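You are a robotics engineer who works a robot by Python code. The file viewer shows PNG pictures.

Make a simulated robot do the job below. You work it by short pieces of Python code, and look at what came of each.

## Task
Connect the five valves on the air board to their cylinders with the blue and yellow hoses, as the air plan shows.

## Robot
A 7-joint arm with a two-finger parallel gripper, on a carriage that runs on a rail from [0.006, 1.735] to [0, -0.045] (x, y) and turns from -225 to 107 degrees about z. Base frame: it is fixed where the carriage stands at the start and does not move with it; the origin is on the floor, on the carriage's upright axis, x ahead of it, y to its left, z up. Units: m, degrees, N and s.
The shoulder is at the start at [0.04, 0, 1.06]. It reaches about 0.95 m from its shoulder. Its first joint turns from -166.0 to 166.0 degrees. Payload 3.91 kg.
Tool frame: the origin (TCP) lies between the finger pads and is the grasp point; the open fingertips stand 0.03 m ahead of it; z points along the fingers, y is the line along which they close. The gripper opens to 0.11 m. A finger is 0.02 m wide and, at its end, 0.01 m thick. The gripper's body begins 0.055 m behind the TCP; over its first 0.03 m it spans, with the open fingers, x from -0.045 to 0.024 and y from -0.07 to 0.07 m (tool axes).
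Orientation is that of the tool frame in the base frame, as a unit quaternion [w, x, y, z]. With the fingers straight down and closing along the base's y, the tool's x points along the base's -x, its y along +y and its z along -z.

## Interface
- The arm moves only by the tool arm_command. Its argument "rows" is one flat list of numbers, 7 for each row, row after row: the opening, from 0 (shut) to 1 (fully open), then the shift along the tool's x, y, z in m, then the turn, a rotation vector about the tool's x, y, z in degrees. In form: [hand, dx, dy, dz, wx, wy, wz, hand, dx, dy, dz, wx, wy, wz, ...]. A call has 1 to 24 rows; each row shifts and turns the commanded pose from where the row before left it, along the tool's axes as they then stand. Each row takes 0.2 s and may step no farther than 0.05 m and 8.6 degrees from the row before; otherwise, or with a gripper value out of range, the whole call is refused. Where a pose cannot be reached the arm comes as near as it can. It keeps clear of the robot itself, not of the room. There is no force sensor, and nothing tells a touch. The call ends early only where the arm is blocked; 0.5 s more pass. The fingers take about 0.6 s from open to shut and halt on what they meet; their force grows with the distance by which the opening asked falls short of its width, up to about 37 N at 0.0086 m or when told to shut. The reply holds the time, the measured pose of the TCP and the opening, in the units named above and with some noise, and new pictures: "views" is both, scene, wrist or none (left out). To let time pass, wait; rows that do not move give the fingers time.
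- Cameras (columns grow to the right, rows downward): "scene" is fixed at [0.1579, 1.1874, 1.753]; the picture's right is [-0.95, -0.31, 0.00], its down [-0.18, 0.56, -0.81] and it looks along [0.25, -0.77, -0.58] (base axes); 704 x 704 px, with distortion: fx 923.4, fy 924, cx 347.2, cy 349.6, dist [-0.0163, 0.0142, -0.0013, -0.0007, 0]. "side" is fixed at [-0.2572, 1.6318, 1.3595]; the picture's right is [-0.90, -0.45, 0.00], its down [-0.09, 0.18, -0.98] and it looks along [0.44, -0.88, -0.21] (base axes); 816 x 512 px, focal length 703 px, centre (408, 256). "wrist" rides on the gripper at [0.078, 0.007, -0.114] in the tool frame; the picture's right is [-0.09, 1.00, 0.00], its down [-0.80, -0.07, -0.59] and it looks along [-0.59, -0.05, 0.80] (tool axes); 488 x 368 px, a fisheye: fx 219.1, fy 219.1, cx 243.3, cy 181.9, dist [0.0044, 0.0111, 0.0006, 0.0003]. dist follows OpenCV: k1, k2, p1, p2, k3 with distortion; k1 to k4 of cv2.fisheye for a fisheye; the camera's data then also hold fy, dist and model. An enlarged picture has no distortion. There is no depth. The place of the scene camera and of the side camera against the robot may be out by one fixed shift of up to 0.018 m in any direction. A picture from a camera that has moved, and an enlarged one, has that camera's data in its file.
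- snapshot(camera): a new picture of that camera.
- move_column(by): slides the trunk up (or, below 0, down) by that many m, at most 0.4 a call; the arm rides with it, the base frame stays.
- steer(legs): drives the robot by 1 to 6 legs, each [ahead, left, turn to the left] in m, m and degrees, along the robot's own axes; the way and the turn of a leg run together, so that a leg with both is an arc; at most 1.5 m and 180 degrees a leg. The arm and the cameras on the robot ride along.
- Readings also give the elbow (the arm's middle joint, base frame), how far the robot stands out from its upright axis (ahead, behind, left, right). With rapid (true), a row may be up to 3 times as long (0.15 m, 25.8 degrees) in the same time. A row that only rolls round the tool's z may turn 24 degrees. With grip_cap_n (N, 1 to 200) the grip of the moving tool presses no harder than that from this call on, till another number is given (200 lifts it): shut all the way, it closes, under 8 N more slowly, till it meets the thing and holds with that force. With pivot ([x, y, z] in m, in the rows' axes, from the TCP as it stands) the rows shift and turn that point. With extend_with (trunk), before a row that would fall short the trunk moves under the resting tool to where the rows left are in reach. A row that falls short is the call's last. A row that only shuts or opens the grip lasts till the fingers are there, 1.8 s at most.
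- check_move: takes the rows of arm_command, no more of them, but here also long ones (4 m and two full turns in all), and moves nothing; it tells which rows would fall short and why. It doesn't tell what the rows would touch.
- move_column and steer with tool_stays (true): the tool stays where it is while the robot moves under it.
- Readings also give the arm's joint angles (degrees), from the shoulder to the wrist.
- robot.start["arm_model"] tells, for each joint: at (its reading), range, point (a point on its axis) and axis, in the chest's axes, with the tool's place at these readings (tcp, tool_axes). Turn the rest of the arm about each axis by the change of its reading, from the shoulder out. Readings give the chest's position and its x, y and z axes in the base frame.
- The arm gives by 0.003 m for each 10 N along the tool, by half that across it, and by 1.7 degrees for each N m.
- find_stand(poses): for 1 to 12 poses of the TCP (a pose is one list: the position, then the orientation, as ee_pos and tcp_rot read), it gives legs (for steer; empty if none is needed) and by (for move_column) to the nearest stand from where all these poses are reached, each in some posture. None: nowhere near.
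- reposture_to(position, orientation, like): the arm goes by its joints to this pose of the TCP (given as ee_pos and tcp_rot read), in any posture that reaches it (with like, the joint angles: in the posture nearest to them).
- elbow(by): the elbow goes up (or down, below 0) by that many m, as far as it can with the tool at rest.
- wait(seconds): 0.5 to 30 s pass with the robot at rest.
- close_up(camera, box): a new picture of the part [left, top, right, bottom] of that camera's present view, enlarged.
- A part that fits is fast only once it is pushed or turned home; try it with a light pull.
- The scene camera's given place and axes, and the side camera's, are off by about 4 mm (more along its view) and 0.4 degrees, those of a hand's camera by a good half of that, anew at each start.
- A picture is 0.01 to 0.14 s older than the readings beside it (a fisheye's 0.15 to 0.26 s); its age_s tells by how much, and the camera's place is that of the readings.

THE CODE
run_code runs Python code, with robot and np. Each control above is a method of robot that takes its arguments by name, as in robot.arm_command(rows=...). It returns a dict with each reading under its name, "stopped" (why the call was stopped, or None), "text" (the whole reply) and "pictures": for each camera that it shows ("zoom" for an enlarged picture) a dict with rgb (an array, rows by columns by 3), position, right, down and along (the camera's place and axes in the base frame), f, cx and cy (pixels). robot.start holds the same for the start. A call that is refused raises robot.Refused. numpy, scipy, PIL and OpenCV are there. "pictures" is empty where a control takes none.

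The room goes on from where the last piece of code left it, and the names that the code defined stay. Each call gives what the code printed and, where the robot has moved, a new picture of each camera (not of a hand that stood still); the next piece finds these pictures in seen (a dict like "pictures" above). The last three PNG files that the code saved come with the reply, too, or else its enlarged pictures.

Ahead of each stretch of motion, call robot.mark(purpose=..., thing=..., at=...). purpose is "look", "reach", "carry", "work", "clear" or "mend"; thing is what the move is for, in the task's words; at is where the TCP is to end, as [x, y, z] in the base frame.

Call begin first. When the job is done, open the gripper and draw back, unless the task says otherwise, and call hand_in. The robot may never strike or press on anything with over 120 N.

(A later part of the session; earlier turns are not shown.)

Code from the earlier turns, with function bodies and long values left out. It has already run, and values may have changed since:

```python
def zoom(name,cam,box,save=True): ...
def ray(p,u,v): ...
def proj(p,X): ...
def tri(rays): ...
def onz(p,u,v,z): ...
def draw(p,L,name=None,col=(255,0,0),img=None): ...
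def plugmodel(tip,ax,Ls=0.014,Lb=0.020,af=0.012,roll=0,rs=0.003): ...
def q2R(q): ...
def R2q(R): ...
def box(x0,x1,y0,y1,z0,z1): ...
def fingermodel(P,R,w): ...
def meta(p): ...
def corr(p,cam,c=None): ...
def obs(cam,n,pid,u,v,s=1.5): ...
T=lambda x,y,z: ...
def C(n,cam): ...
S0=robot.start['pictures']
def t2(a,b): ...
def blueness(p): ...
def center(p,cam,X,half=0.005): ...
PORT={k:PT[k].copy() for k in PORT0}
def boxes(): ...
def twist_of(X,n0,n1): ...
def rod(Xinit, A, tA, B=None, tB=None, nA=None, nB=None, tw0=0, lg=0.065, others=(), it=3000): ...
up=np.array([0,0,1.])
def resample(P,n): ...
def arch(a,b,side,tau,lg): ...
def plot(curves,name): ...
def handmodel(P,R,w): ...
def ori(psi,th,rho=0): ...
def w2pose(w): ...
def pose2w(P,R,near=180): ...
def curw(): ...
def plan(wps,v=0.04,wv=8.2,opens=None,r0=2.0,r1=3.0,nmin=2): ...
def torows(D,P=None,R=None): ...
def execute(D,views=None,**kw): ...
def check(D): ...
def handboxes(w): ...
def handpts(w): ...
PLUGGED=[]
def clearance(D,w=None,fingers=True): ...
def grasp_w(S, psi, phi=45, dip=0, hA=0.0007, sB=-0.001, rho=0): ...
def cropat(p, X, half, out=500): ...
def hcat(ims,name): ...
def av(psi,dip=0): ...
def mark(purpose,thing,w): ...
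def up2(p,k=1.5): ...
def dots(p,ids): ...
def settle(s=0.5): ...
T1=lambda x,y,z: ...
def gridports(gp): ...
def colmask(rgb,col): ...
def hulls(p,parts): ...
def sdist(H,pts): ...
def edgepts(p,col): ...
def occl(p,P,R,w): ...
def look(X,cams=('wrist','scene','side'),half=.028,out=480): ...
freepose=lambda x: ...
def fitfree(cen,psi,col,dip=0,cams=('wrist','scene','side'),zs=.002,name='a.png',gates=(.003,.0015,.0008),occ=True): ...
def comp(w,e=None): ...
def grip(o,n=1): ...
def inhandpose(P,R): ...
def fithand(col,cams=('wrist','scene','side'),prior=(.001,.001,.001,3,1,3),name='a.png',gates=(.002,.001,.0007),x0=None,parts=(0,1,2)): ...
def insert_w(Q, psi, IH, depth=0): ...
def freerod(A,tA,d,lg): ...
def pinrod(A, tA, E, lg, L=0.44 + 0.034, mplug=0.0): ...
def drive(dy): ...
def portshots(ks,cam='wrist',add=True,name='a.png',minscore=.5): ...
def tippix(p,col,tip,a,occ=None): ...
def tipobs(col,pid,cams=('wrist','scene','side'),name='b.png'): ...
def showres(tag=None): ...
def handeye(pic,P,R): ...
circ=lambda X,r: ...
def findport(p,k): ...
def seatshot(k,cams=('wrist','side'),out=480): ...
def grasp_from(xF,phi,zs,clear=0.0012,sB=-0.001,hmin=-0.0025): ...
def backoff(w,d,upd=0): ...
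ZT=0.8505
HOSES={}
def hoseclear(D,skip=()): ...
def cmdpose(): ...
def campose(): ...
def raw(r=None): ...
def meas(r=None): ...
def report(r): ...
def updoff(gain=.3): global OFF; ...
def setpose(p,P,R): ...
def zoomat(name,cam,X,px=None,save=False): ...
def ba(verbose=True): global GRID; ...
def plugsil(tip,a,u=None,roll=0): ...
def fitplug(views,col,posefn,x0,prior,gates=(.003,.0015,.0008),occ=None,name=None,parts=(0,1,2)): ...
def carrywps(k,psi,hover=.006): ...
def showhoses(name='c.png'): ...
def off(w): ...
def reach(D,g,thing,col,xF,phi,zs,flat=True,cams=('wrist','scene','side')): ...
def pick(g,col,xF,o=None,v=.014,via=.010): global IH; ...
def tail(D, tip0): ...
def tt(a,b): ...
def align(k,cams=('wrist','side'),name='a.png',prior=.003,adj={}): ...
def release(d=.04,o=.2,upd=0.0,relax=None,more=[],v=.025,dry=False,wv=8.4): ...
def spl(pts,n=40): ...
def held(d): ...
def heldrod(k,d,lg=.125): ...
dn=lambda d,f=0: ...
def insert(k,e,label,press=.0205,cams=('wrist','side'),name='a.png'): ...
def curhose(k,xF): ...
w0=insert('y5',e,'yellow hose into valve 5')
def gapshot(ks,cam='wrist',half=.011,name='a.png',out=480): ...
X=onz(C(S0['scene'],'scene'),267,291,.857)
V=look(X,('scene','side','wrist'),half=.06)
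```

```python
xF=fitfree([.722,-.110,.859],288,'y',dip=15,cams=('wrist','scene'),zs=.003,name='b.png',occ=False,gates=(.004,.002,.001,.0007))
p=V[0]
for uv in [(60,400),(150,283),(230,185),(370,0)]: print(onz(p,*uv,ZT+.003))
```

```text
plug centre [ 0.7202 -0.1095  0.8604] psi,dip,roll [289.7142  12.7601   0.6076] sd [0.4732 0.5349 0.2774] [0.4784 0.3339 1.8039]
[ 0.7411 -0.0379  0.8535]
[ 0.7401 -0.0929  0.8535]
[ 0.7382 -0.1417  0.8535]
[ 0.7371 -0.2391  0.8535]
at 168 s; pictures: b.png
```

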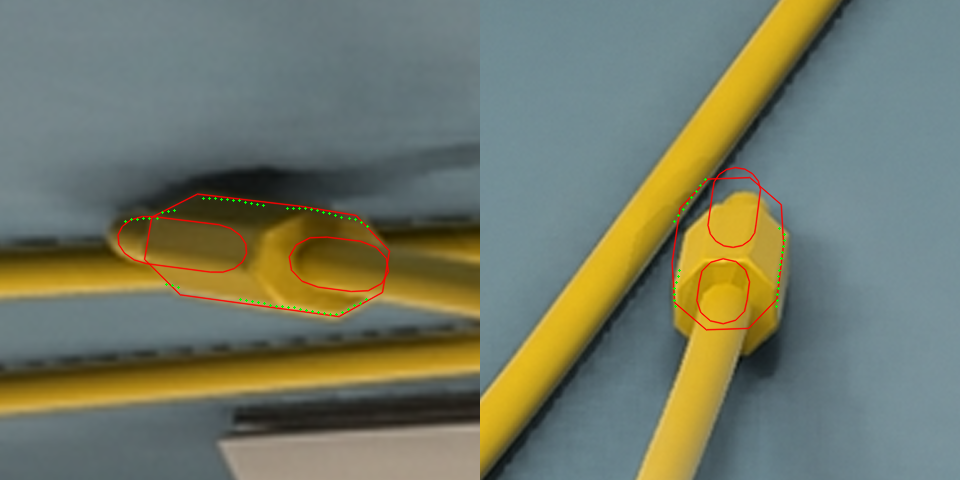

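```python
release(relax=w0+np.r_[0,0,-.0133,0,0,0],d=.04); PLUGGED.append('y5')
xF=fitfree([.7195,-.106,.8595],290,'y',dip=15,cams=('wrist','scene','side'),zs=.003,name='b.png',occ=True,gates=(.003,.0015,.001,.0007))
```

```text
t 169.5 stop None F [0.5183 0.22   0.947 ] err mm [ 1.2  0.1 -2. ] rot [ 0.02 -0.28  0.07] w 0.022 q [-92.6, 42.8, -67.7, 129.2, -41.6, -15.4, 85.8] chest [-0.0009, -0.0335, 1.0597]
plug centre [ 0.7189 -0.1069  0.8592] psi,dip,roll [287.972   12.8334   9.3785] sd [0.4341 0.5454 0.2708] [0.4175 0.3368 1.7397]
at 169 s; pictures: scene, wrist, side, b.png
```

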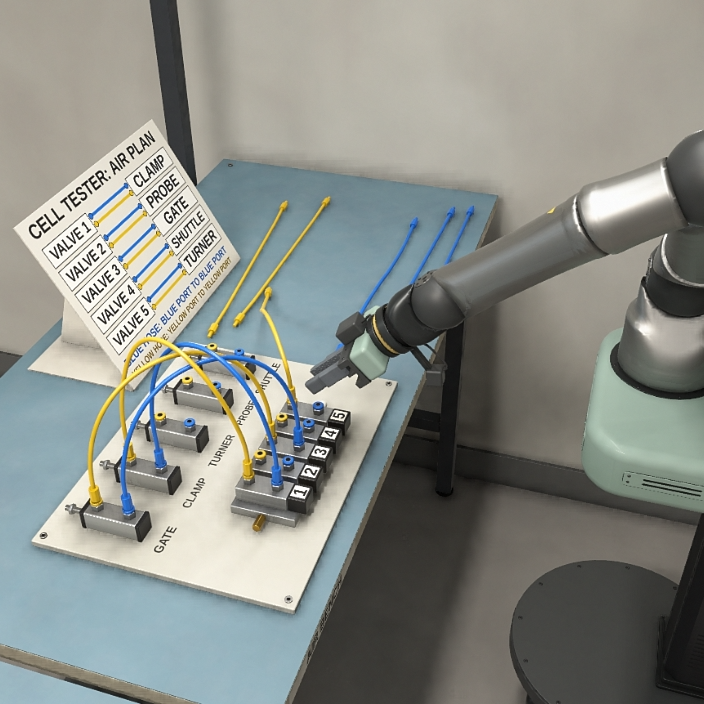

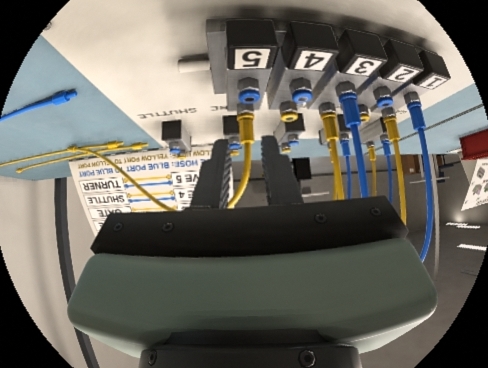

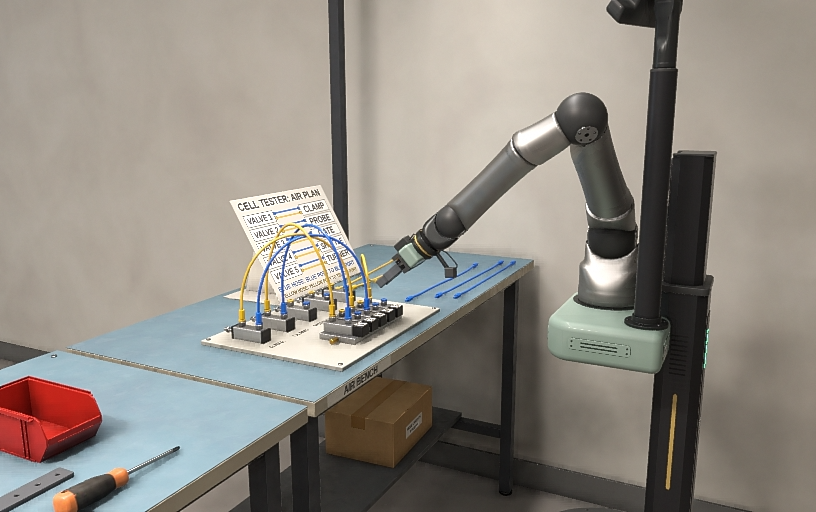

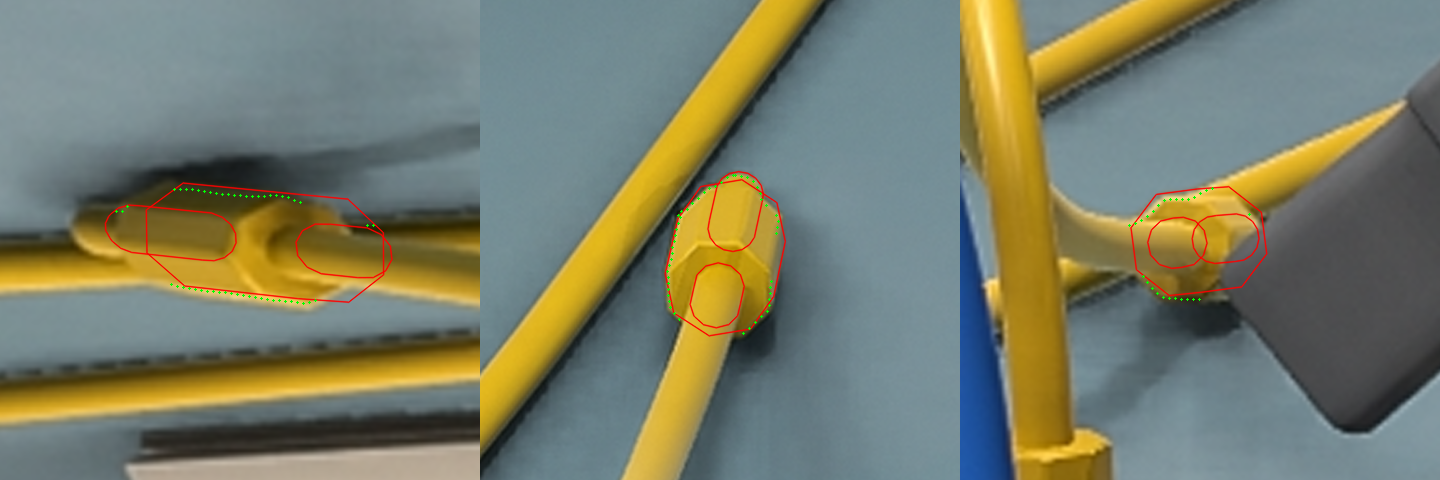

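```python
xF[4]=14
HOSES['cur']=curhose('y5',xF); print(HOSES['cur'][::2].round(3))
g=grasp_from(xF,47,ZT,hmin=.0005); pre=backoff(g,.012,.02); print(g)
w=curw()
wps=[[.512,.17,.975,200,-38,0],[.555,.05,.99,238,-8,0],[.655,-.06,.955,275,20,0],pre+np.r_[-.004,.004,.018,0,0,0],pre]
D=plan(wps,v=.04,wv=8.3,opens=[.2,.2,.19,.18,.18]); print(len(D),check(D),clearance(D),hoseclear(D)); print(D.round(3))
showhoses()
```

```text
[[ 0.549  0.223  0.931]
 [ 0.555  0.211  0.967]
 [ 0.57   0.182  0.986]
 [ 0.587  0.148  0.984]
 [ 0.602  0.118  0.967]
 [ 0.615  0.092  0.943]
 [ 0.627  0.068  0.915]
 [ 0.639  0.043  0.888]
 [ 0.653  0.016  0.866]
 [ 0.669 -0.015  0.849]
 [ 0.686 -0.048  0.842]
 [ 0.703 -0.082  0.843]
 [ 0.726 -0.129  0.853]]
hA 0.5
[  0.7196  -0.1088   0.86   287.972   29.       0.    ]
19 every row is in reach {'fingers': (35.2, 18), 'body': (96.9, 18), 'cam': (129.7, 0)} {'curf': (28, 0)}
[[  0.516   0.214   0.953 187.056 -46.471  -0.867   0.2  ]
 [  0.513   0.195   0.964 192.464 -43.059  -0.372   0.2  ]
 [  0.512   0.172   0.975 199.401 -38.42   -0.003   0.2  ]
 [  0.514   0.15    0.979 205.992 -33.625   0.      0.2  ]
 [  0.518   0.13    0.983 212.434 -28.634   0.      0.2  ]
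 [  0.525   0.11    0.986 218.781 -23.521   0.      0.2  ]
 [  0.534   0.09    0.988 225.086 -18.358   0.      0.2  ]
 [  0.544   0.07    0.989 231.406 -13.213   0.      0.2  ]
 [  0.555   0.051   0.99  237.798  -8.156   0.      0.2  ]
 [  0.566   0.031   0.989 244.246  -3.172   0.      0.2  ]
 [  0.581   0.012   0.985 250.7     1.803   0.      0.198]
 [  0.598  -0.007   0.979 257.172   6.756   0.      0.197]
 [  0.617  -0.026   0.972 263.674  11.67    0.      0.195]
 [  0.638  -0.046   0.963 270.218  16.527   0.      0.192]
 [  0.662  -0.065   0.952 276.825  21.297   0.      0.189]
 [  0.689  -0.083   0.936 283.519  25.949   0.      0.184]
 [  0.711  -0.097   0.915 287.739  28.841   0.      0.18 ]
 [  0.717  -0.102   0.897 287.972  29.      0.      0.18 ]
 [  0.718  -0.103   0.891 287.972  29.      0.      0.18 ]]
at 169 s; pictures: scene, wrist, side, c.png
```

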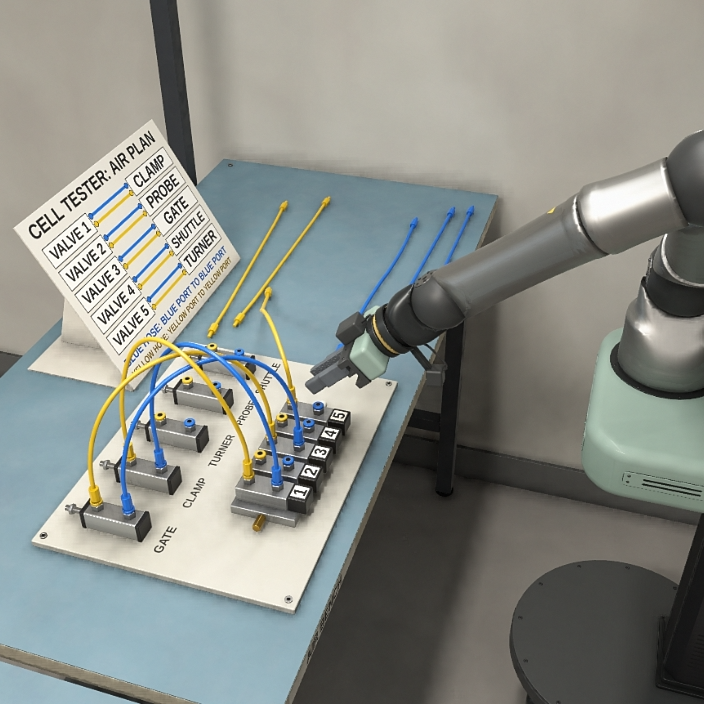

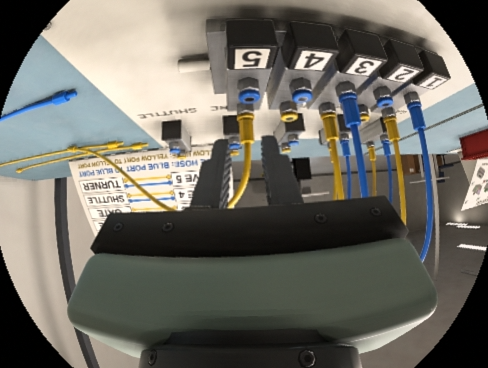

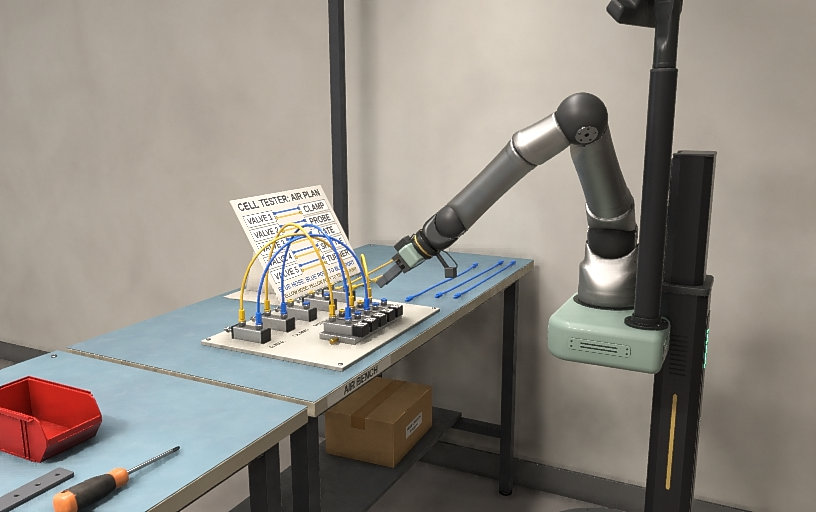

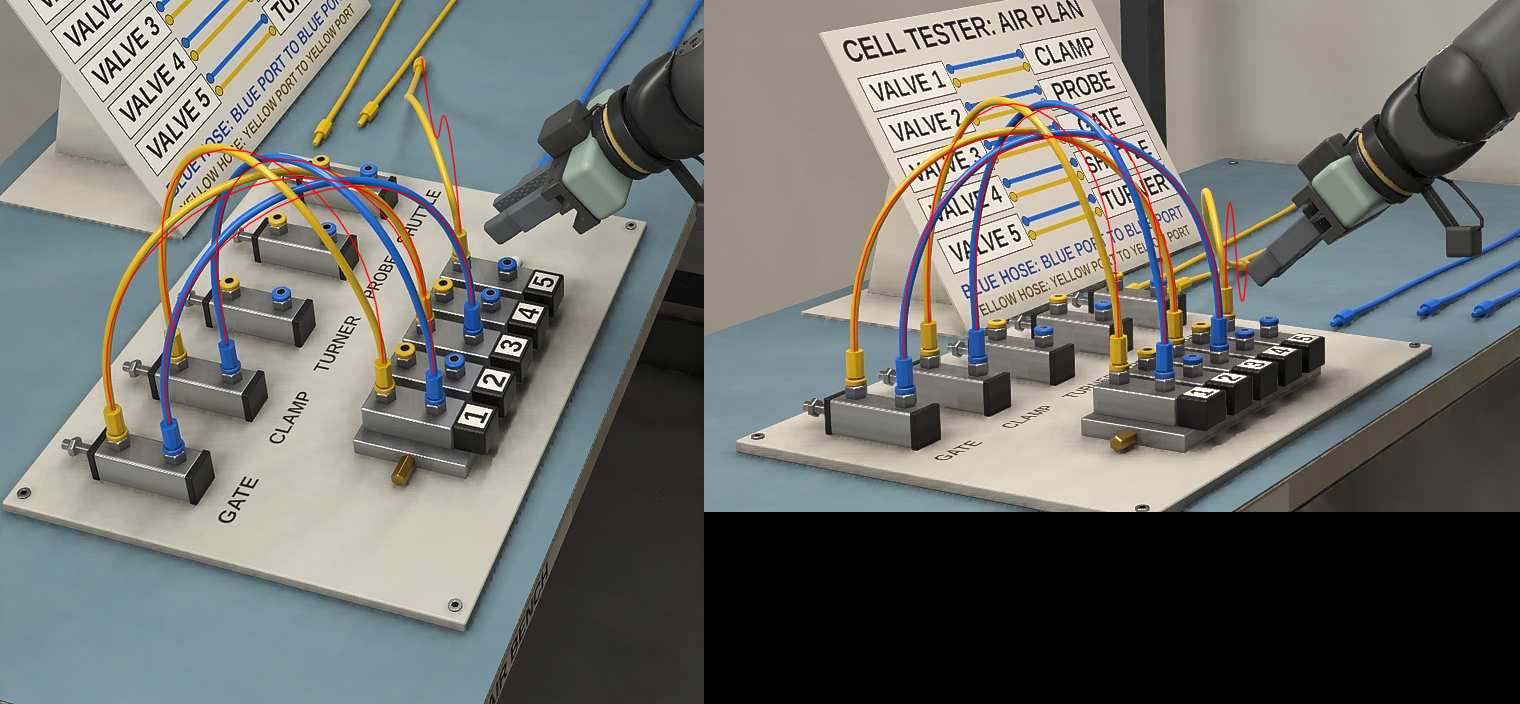

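```python
xF,_=reach(D,g,'yellow hose free end','y',xF,47,ZT,flat=False); g=grasp_from(xF,47,ZT,hmin=.0003); print(g)
```

```text
t 173.7 stop None F [ 0.7195 -0.1036  0.8899] err mm [ 1.7 -0.3 -0.7] rot [ 0.03 -0.23 -0.02] w 0.0194 q [-34.9, 71.0, -66.5, 71.4, -139.8, -55.3, 52.9] chest [0.0004, -0.0318, 1.0604]
t 174.2 stop None F [ 0.7193 -0.1034  0.8901] err mm [ 1.5 -0.1 -0.4] rot [ 0.01 -0.35  0.2 ] w 0.0194 q [-35.0, 70.9, -66.5, 71.4, -139.8, -55.2, 52.9] chest [0.0003, -0.0317, 1.0604]
OFF [ 1.7  -0.57 -1.47] [-0.05 -0.16  0.05] cam [ 1.2 -1.8 -0.9]
plug centre [ 0.7203 -0.1088  0.8575] psi,dip,roll [288.1028  12.4144   0.2911] sd [0.21   0.2937 0.2732] [0.242  0.4971 1.6225]
hA -1.1
hA 0.3
[  0.7209  -0.1106   0.8582 288.1028  30.5856   0.    ]
at 174 s; pictures: scene, wrist, side, b.png
```

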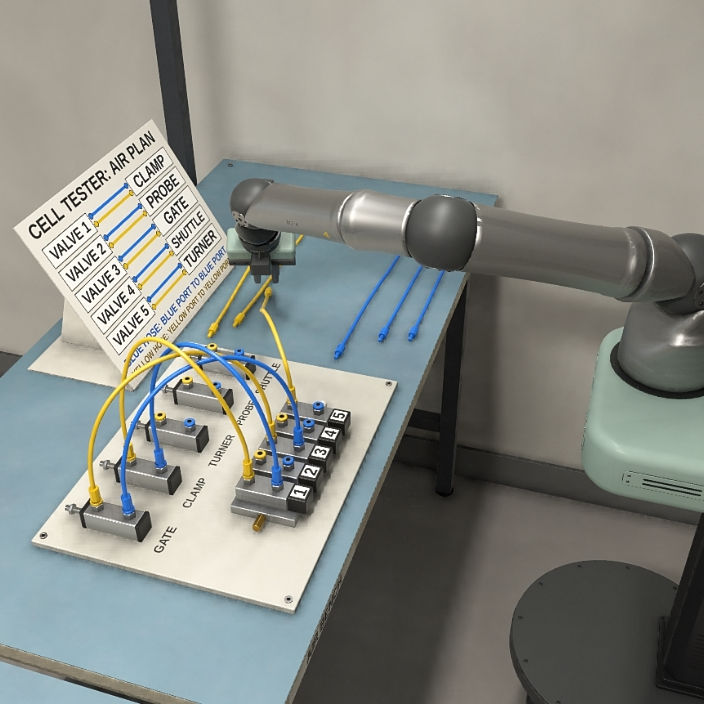

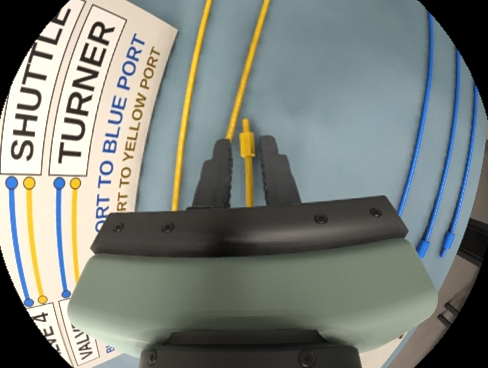

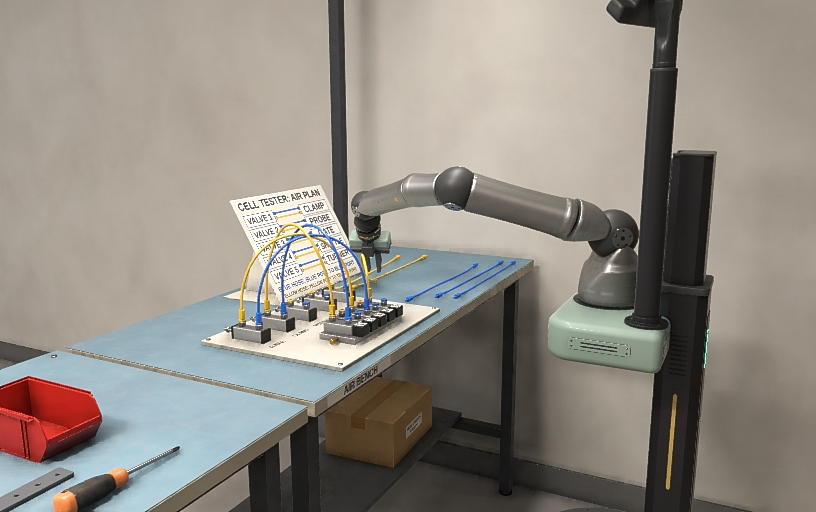

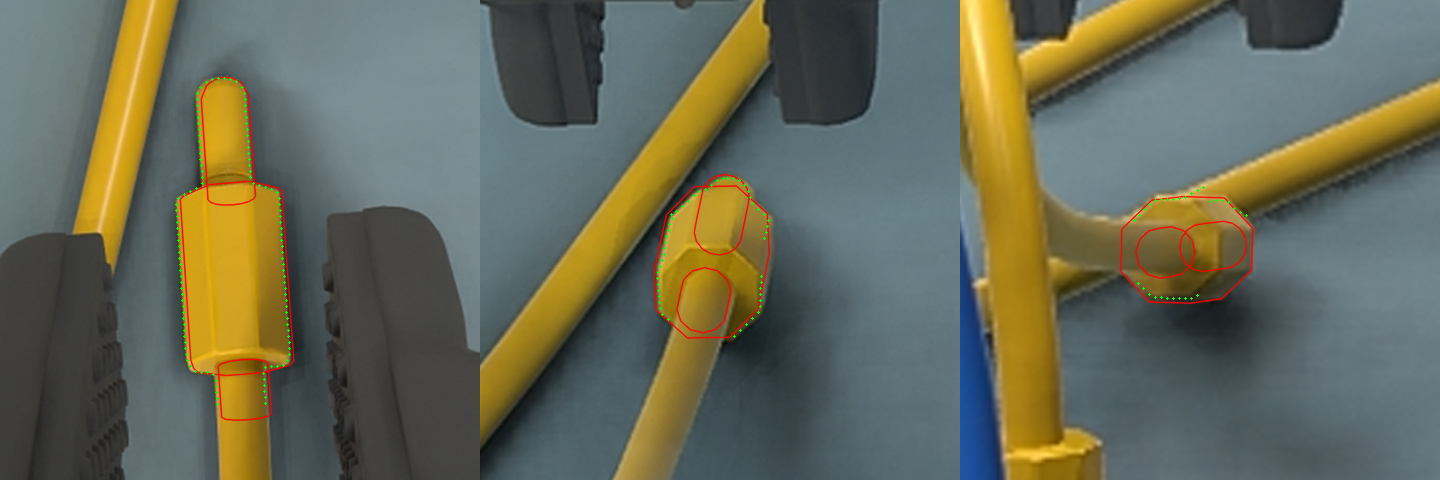

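```python
g[:3]-=av(g[3]+90)*.0013; g[2]+=.0004
pick(g,'y',xF); del HOSES['cur']
```

```text
t 175.9 stop None F [ 0.7181 -0.1111  0.8596] err mm [ 0.1 -0.7 -0.4] rot [-0.22 -0.07 -0.03] w 0.011 q [-34.9, 74.1, -66.1, 72.0, -139.0, -52.2, 53.6] chest [0.0003, -0.0318, 1.0604]
t 176.4 stop None F [ 0.7182 -0.111   0.8596] err mm [ 0.2 -0.6 -0.4] rot [-0.22 -0.07 -0.03] w 0.011 q [-34.9, 74.0, -66.0, 72.0, -139.0, -52.2, 53.6] chest [0.0003, -0.0317, 1.0604]
OFF [ 1.49 -0.75 -1.27] [-0.08 -0.14  0.03] cam [ 1.3 -3.  -0.4]
expected [-2.4609 -1.4953 30.1334] [46.8763  0.      0.    ]
in hand [-1.8972 -0.3026 30.3496] [47.6543 -0.322  -0.0348] sd [0.2776 0.0936 0.5066] [0.8716 0.262  1.995 ] tip [ 0.7268 -0.132   0.8527] axis [ 0.3105 -0.9289 -0.2017]
at 176 s; pictures: scene, wrist, side, a.png
```

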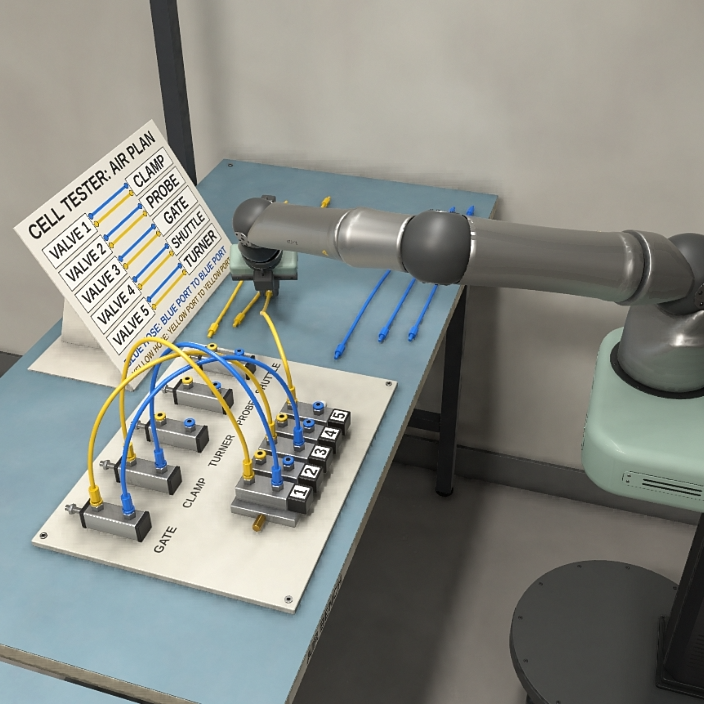

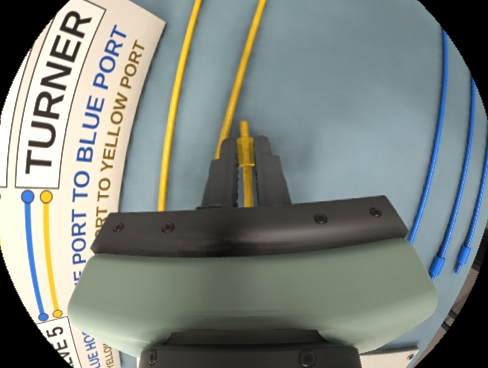

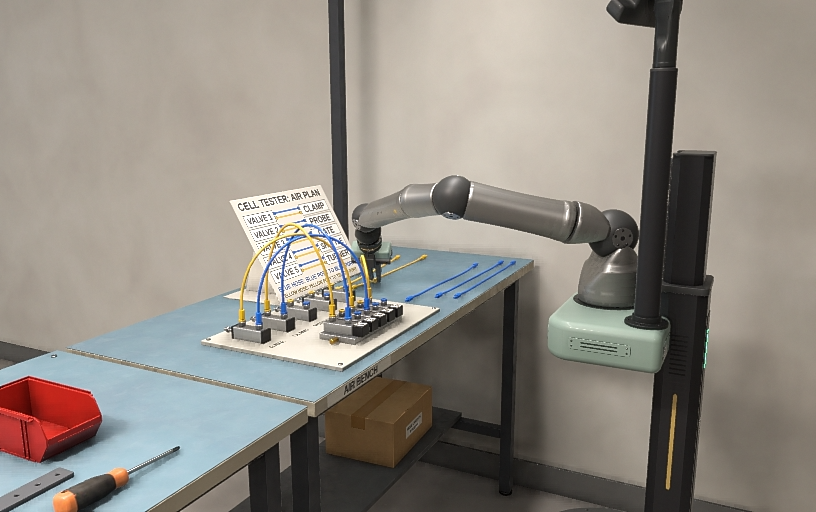

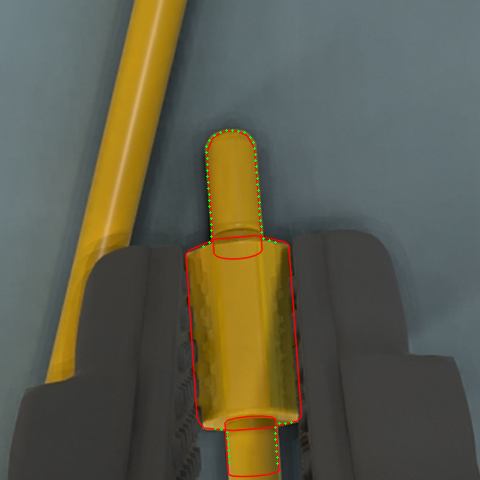

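```python
w=curw()
def heldclear(k,D,idx):
    out=[]
    for j in idx:
        c,kk=heldrod(k,D[j]);c=resample(c,70)[0];H,lab=handpts(.012);P,R=w2pose(D[j][:6]);X=H@R.T+P
        dd=np.linalg.norm(X[lab>=4][:,None]-c,axis=2).min()-.003
        o={n:round(float(np.linalg.norm(resample(h,70)[0][:,None]-c,axis=2).min()-.006)*1000) for n,h in HOSES.items()}
        out.append((j,round(dd*1000),c[c[:,2].argmax()].round(3).tolist(),{a:b for a,b in o.items() if b<30}))
    for o in out: print(o)
for psi in (265,275):
    hov=carrywps('yT',psi,hover=.007)
    wps=[w+np.r_[-.005,.01,.035,-1,-8,0],[.70,-.01,.965,282,-8,0],[.708,.14,.995,psi+3,-36,0],hov+np.r_[-.002,-.03,.042,0,0,0],hov+np.r_[0,0,.015,0,0,0],hov]
    D=plan(wps,v=.036,wv=8.3); print(psi,len(D),check(D),clearance(D[3:]),hoseclear(D))
    heldclear('y5',D,[6,9,12,14,len(D)-1])
print(D.round(3))
```

```text
265 17 every row is in reach {'fingers': (23.7, 13), 'body': (70.5, 13), 'cam': (45.9, 13)} {}
(6, 41, [0.648, 0.173, 1.104], {})
(9, 44, [0.642, 0.216, 1.133], {})
(12, 33, [0.627, 0.237, 1.135], {})
(14, 30, [0.635, 0.262, 1.119], {})
(16, 32, [0.63, 0.261, 1.107], {})
275 17 every row is in reach {'fingers': (23.7, 13), 'body': (70.6, 13), 'cam': (46.0, 13)} {}
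(6, 40, [0.645, 0.172, 1.105], {})
(9, 44, [0.638, 0.214, 1.134], {})
(12, 35, [0.627, 0.237, 1.135], {})
(14, 31, [0.635, 0.262, 1.118], {})
(16, 33, [0.63, 0.261, 1.107], {})
[[  0.717  -0.109   0.868 287.907  28.91    0.      0.   ]
 [  0.713  -0.102   0.892 287.22   23.439   0.      0.   ]
 [  0.709  -0.086   0.916 286.024  15.529   0.      0.   ]
 [  0.705  -0.065   0.936 284.673   7.644   0.      0.   ]
 [  0.701  -0.039   0.952 283.285  -0.235   0.      0.   ]
 [  0.7    -0.01    0.965 281.981  -8.127   0.      0.   ]
 [  0.701   0.024   0.976 280.871 -16.05    0.      0.   ]
 [  0.703   0.061   0.985 279.897 -23.636   0.      0.   ]
 [  0.705   0.099   0.992 279.013 -30.158   0.      0.   ]
 [  0.708   0.136   0.995 278.116 -35.453   0.      0.   ]
 [  0.71    0.172   0.994 277.055 -39.804  -0.068   0.   ]
 [  0.712   0.208   0.99  275.913 -43.729  -0.236   0.   ]
 [  0.714   0.243   0.983 274.985 -46.643  -0.408   0.   ]
 [  0.716   0.276   0.973 274.647 -47.653  -0.478   0.   ]
 [  0.718   0.299   0.956 274.647 -47.653  -0.478   0.   ]
 [  0.718   0.301   0.939 274.647 -47.653  -0.478   0.   ]
 [  0.718   0.301   0.933 274.647 -47.653  -0.478   0.   ]]
at 176 s; pictures: scene, wrist, side
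```

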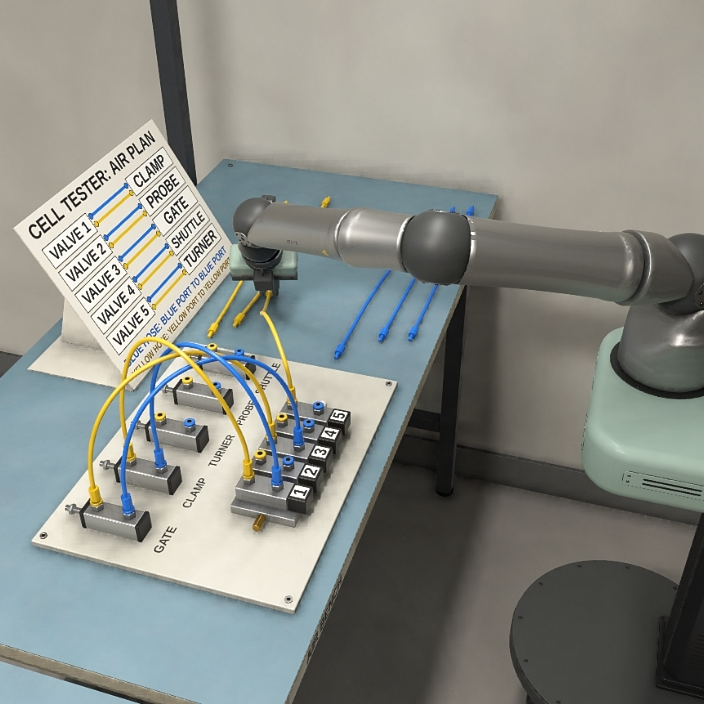

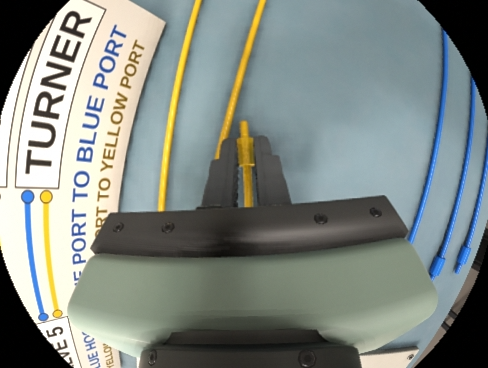

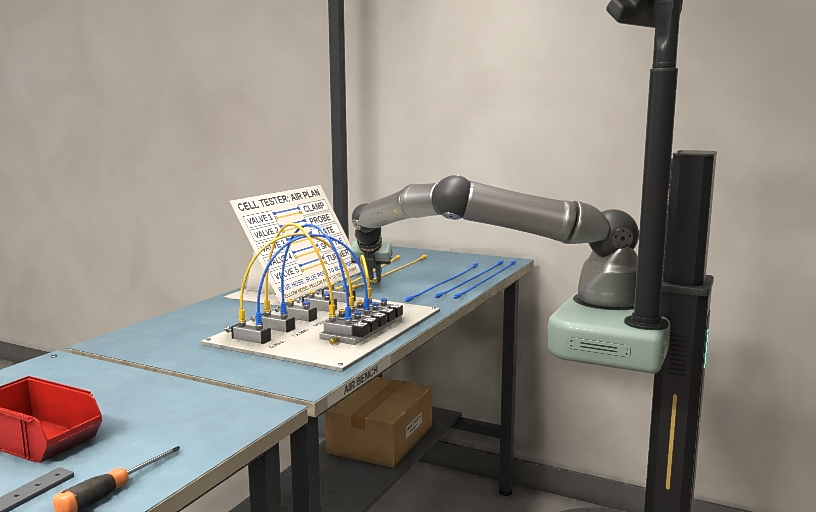

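```python
mark('carry','yellow hose free end',hov);execute(D);settle();updoff()
e,rec=align('yT',cams=('wrist','side','scene'))
```

```text
t 180.1 stop None F [0.7188 0.3001 0.9317] err mm [ 0.8 -1.  -1.5] rot [-0.05 -0.2  -0.07] w 0.011 q [-24.7, 69.2, -32.8, 44.1, -99.8, -81.5, 75.1] chest [0.0003, -0.0317, 1.0604]
t 180.7 stop None F [0.7187 0.3001 0.9316] err mm [ 0.8 -1.  -1.5] rot [ 0.05 -0.09 -0.11] w 0.011 q [-24.7, 69.2, -32.9, 44.1, -99.9, -81.4, 75.1] chest [0.0003, -0.0317, 1.0604]
OFF [ 1.37 -0.84 -1.29] [-0.07 -0.11  0.  ] cam [ 1.6 -1.1 -1. ]
wrist port [-0.15  0.65] 0.86 tip [ 0.18 -0.38] -0.08
side port [-0.08 -0.24] 0.63 tip [0.49 0.01] -0.03
scene port [-0.04  0.13] 0.98 tip [0.89 2.19] -0.09
predicted port-tip [ 0.0445  0.145  -6.9454] measured [ 0.3647  0.721  -6.2813] sd [0.1198 0.2694 0.2073] res [ 0.3 -0.5  0.3  0.8  0.1 -0.3]
at 181 s; pictures: scene, wrist, side, a.png
```

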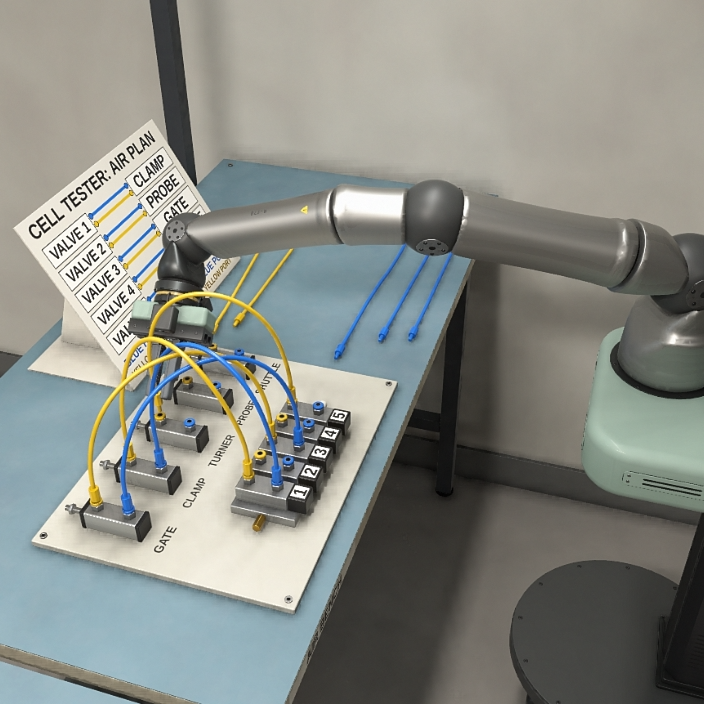

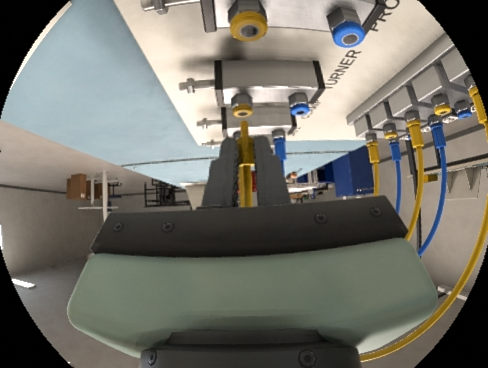

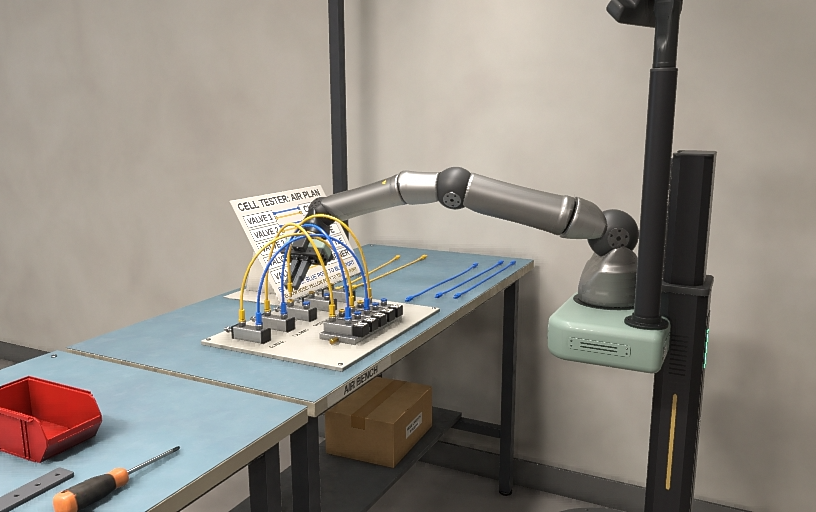

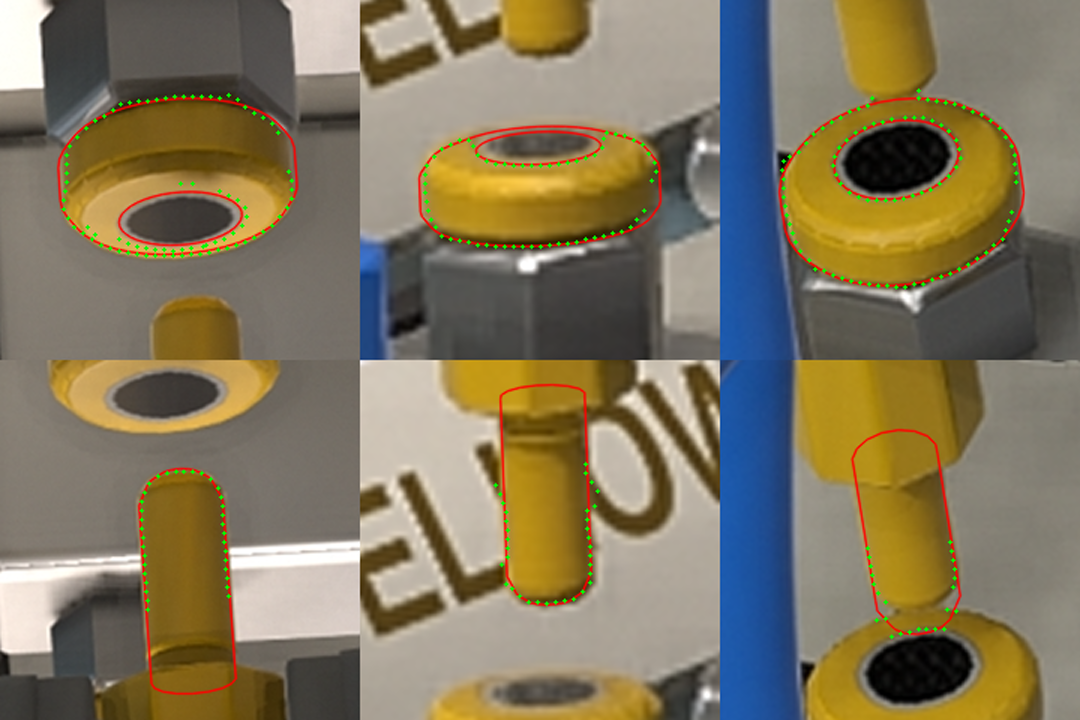

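```python
e[1]=.0005
w0=insert('yT',e,'yellow hose into turner',press=.021)
```

```text
t 181.8 stop None F [0.7201 0.3022 0.9205] err mm [1.8 0.6 0.6] rot [ 0.15 -0.04 -0.  ] w 0.011 q [-24.4, 70.3, -32.5, 43.9, -99.4, -80.9, 74.3] chest [0.0001, -0.0317, 1.0605]
t 183.4 stop None F [0.7205 0.3015 0.9123] err mm [ 2.2  0.3 -3.4] rot [-0.03  0.07  0.14] w 0.011 q [-24.5, 70.8, -32.4, 44.0, -99.4, -80.6, 74.0] chest [0.0005, -0.0314, 1.0601]
t 184.0 stop None F [0.7205 0.3015 0.9123] err mm [ 2.2  0.3 -3.3] rot [-0.14  0.02  0.03] w 0.011 q [-24.5, 70.8, -32.5, 44.0, -99.5, -80.6, 74.1] chest [0.0005, -0.0314, 1.0604]
pull deflection mm -2.0
at 184 s; pictures: scene, wrist, side, a.png
```

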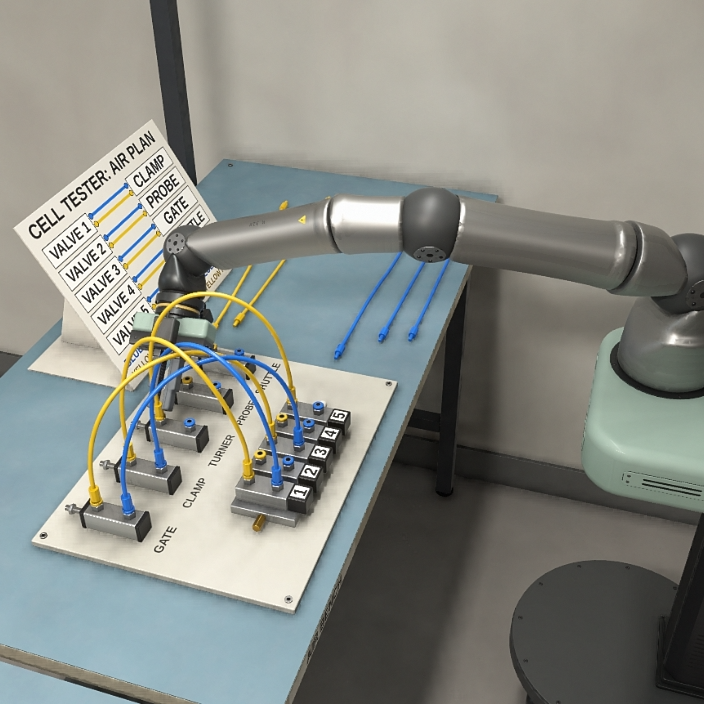

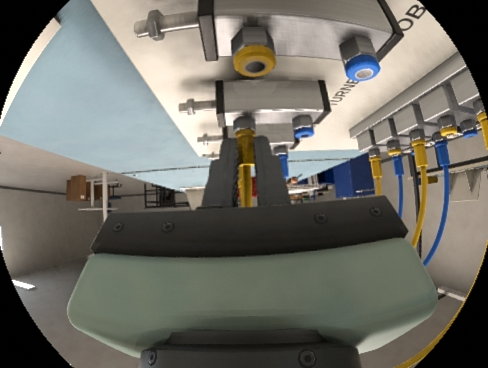

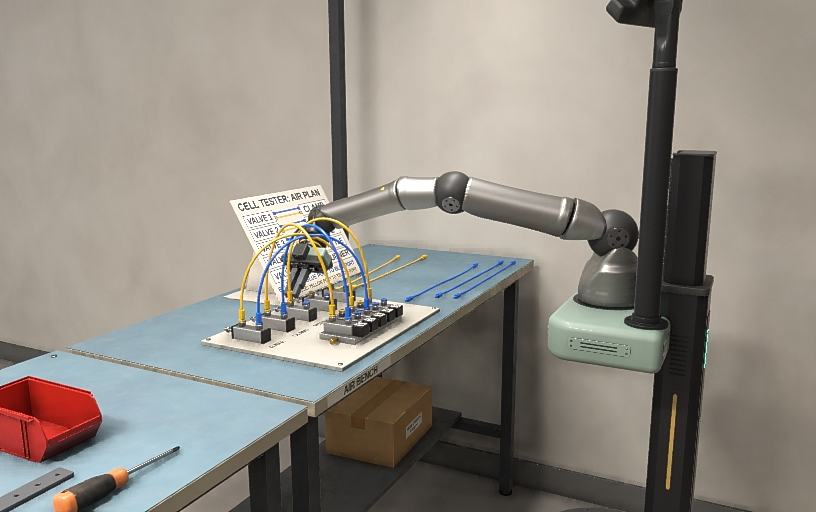

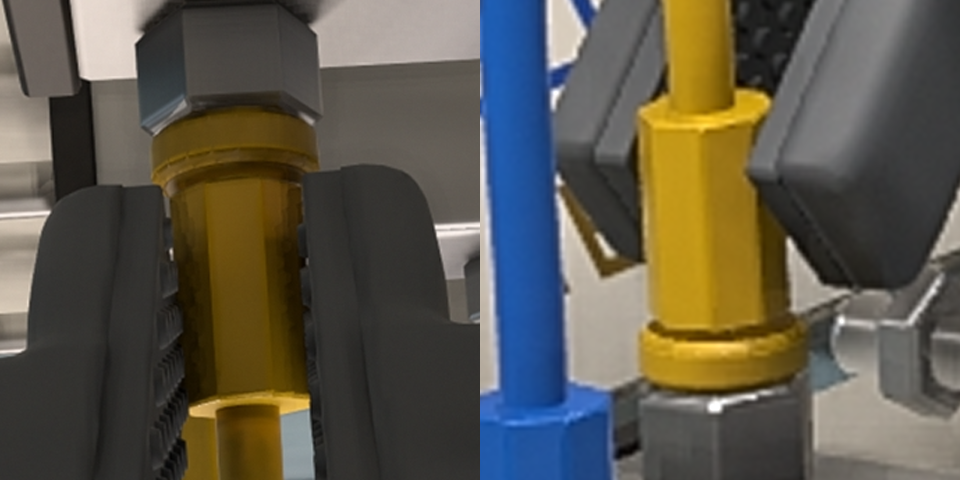

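```python
release(relax=w0+np.r_[0,0,-.0133,0,0,0],d=.045); PLUGGED.append('yT')
HOSES['yT']=arch('y5','yT',1,-110,.125)[0][1:-1]; showhoses()
xF=fitfree([.5442,.018,.8565],90.5,'b',dip=0,cams=('scene','side'),zs=.0005,name='b.png',occ=False)
```

```text
t 185.6 stop None F [0.7227 0.2656 0.9438] err mm [ 1.3 -2.9 -0. ] rot [-0.17  0.05 -0.05] w 0.0217 q [-22.5, 67.9, -33.5, 45.5, -100.5, -83.9, 73.4] chest [0.0003, -0.0317, 1.0604]
plug centre [0.5438 0.0187 0.8562] psi,dip,roll [89.8427  0.5711  0.1279] sd [0.3715 0.7537 0.3656] [0.4452 0.4522 2.7853]
at 186 s; pictures: scene, wrist, side, c.png, b.png
```

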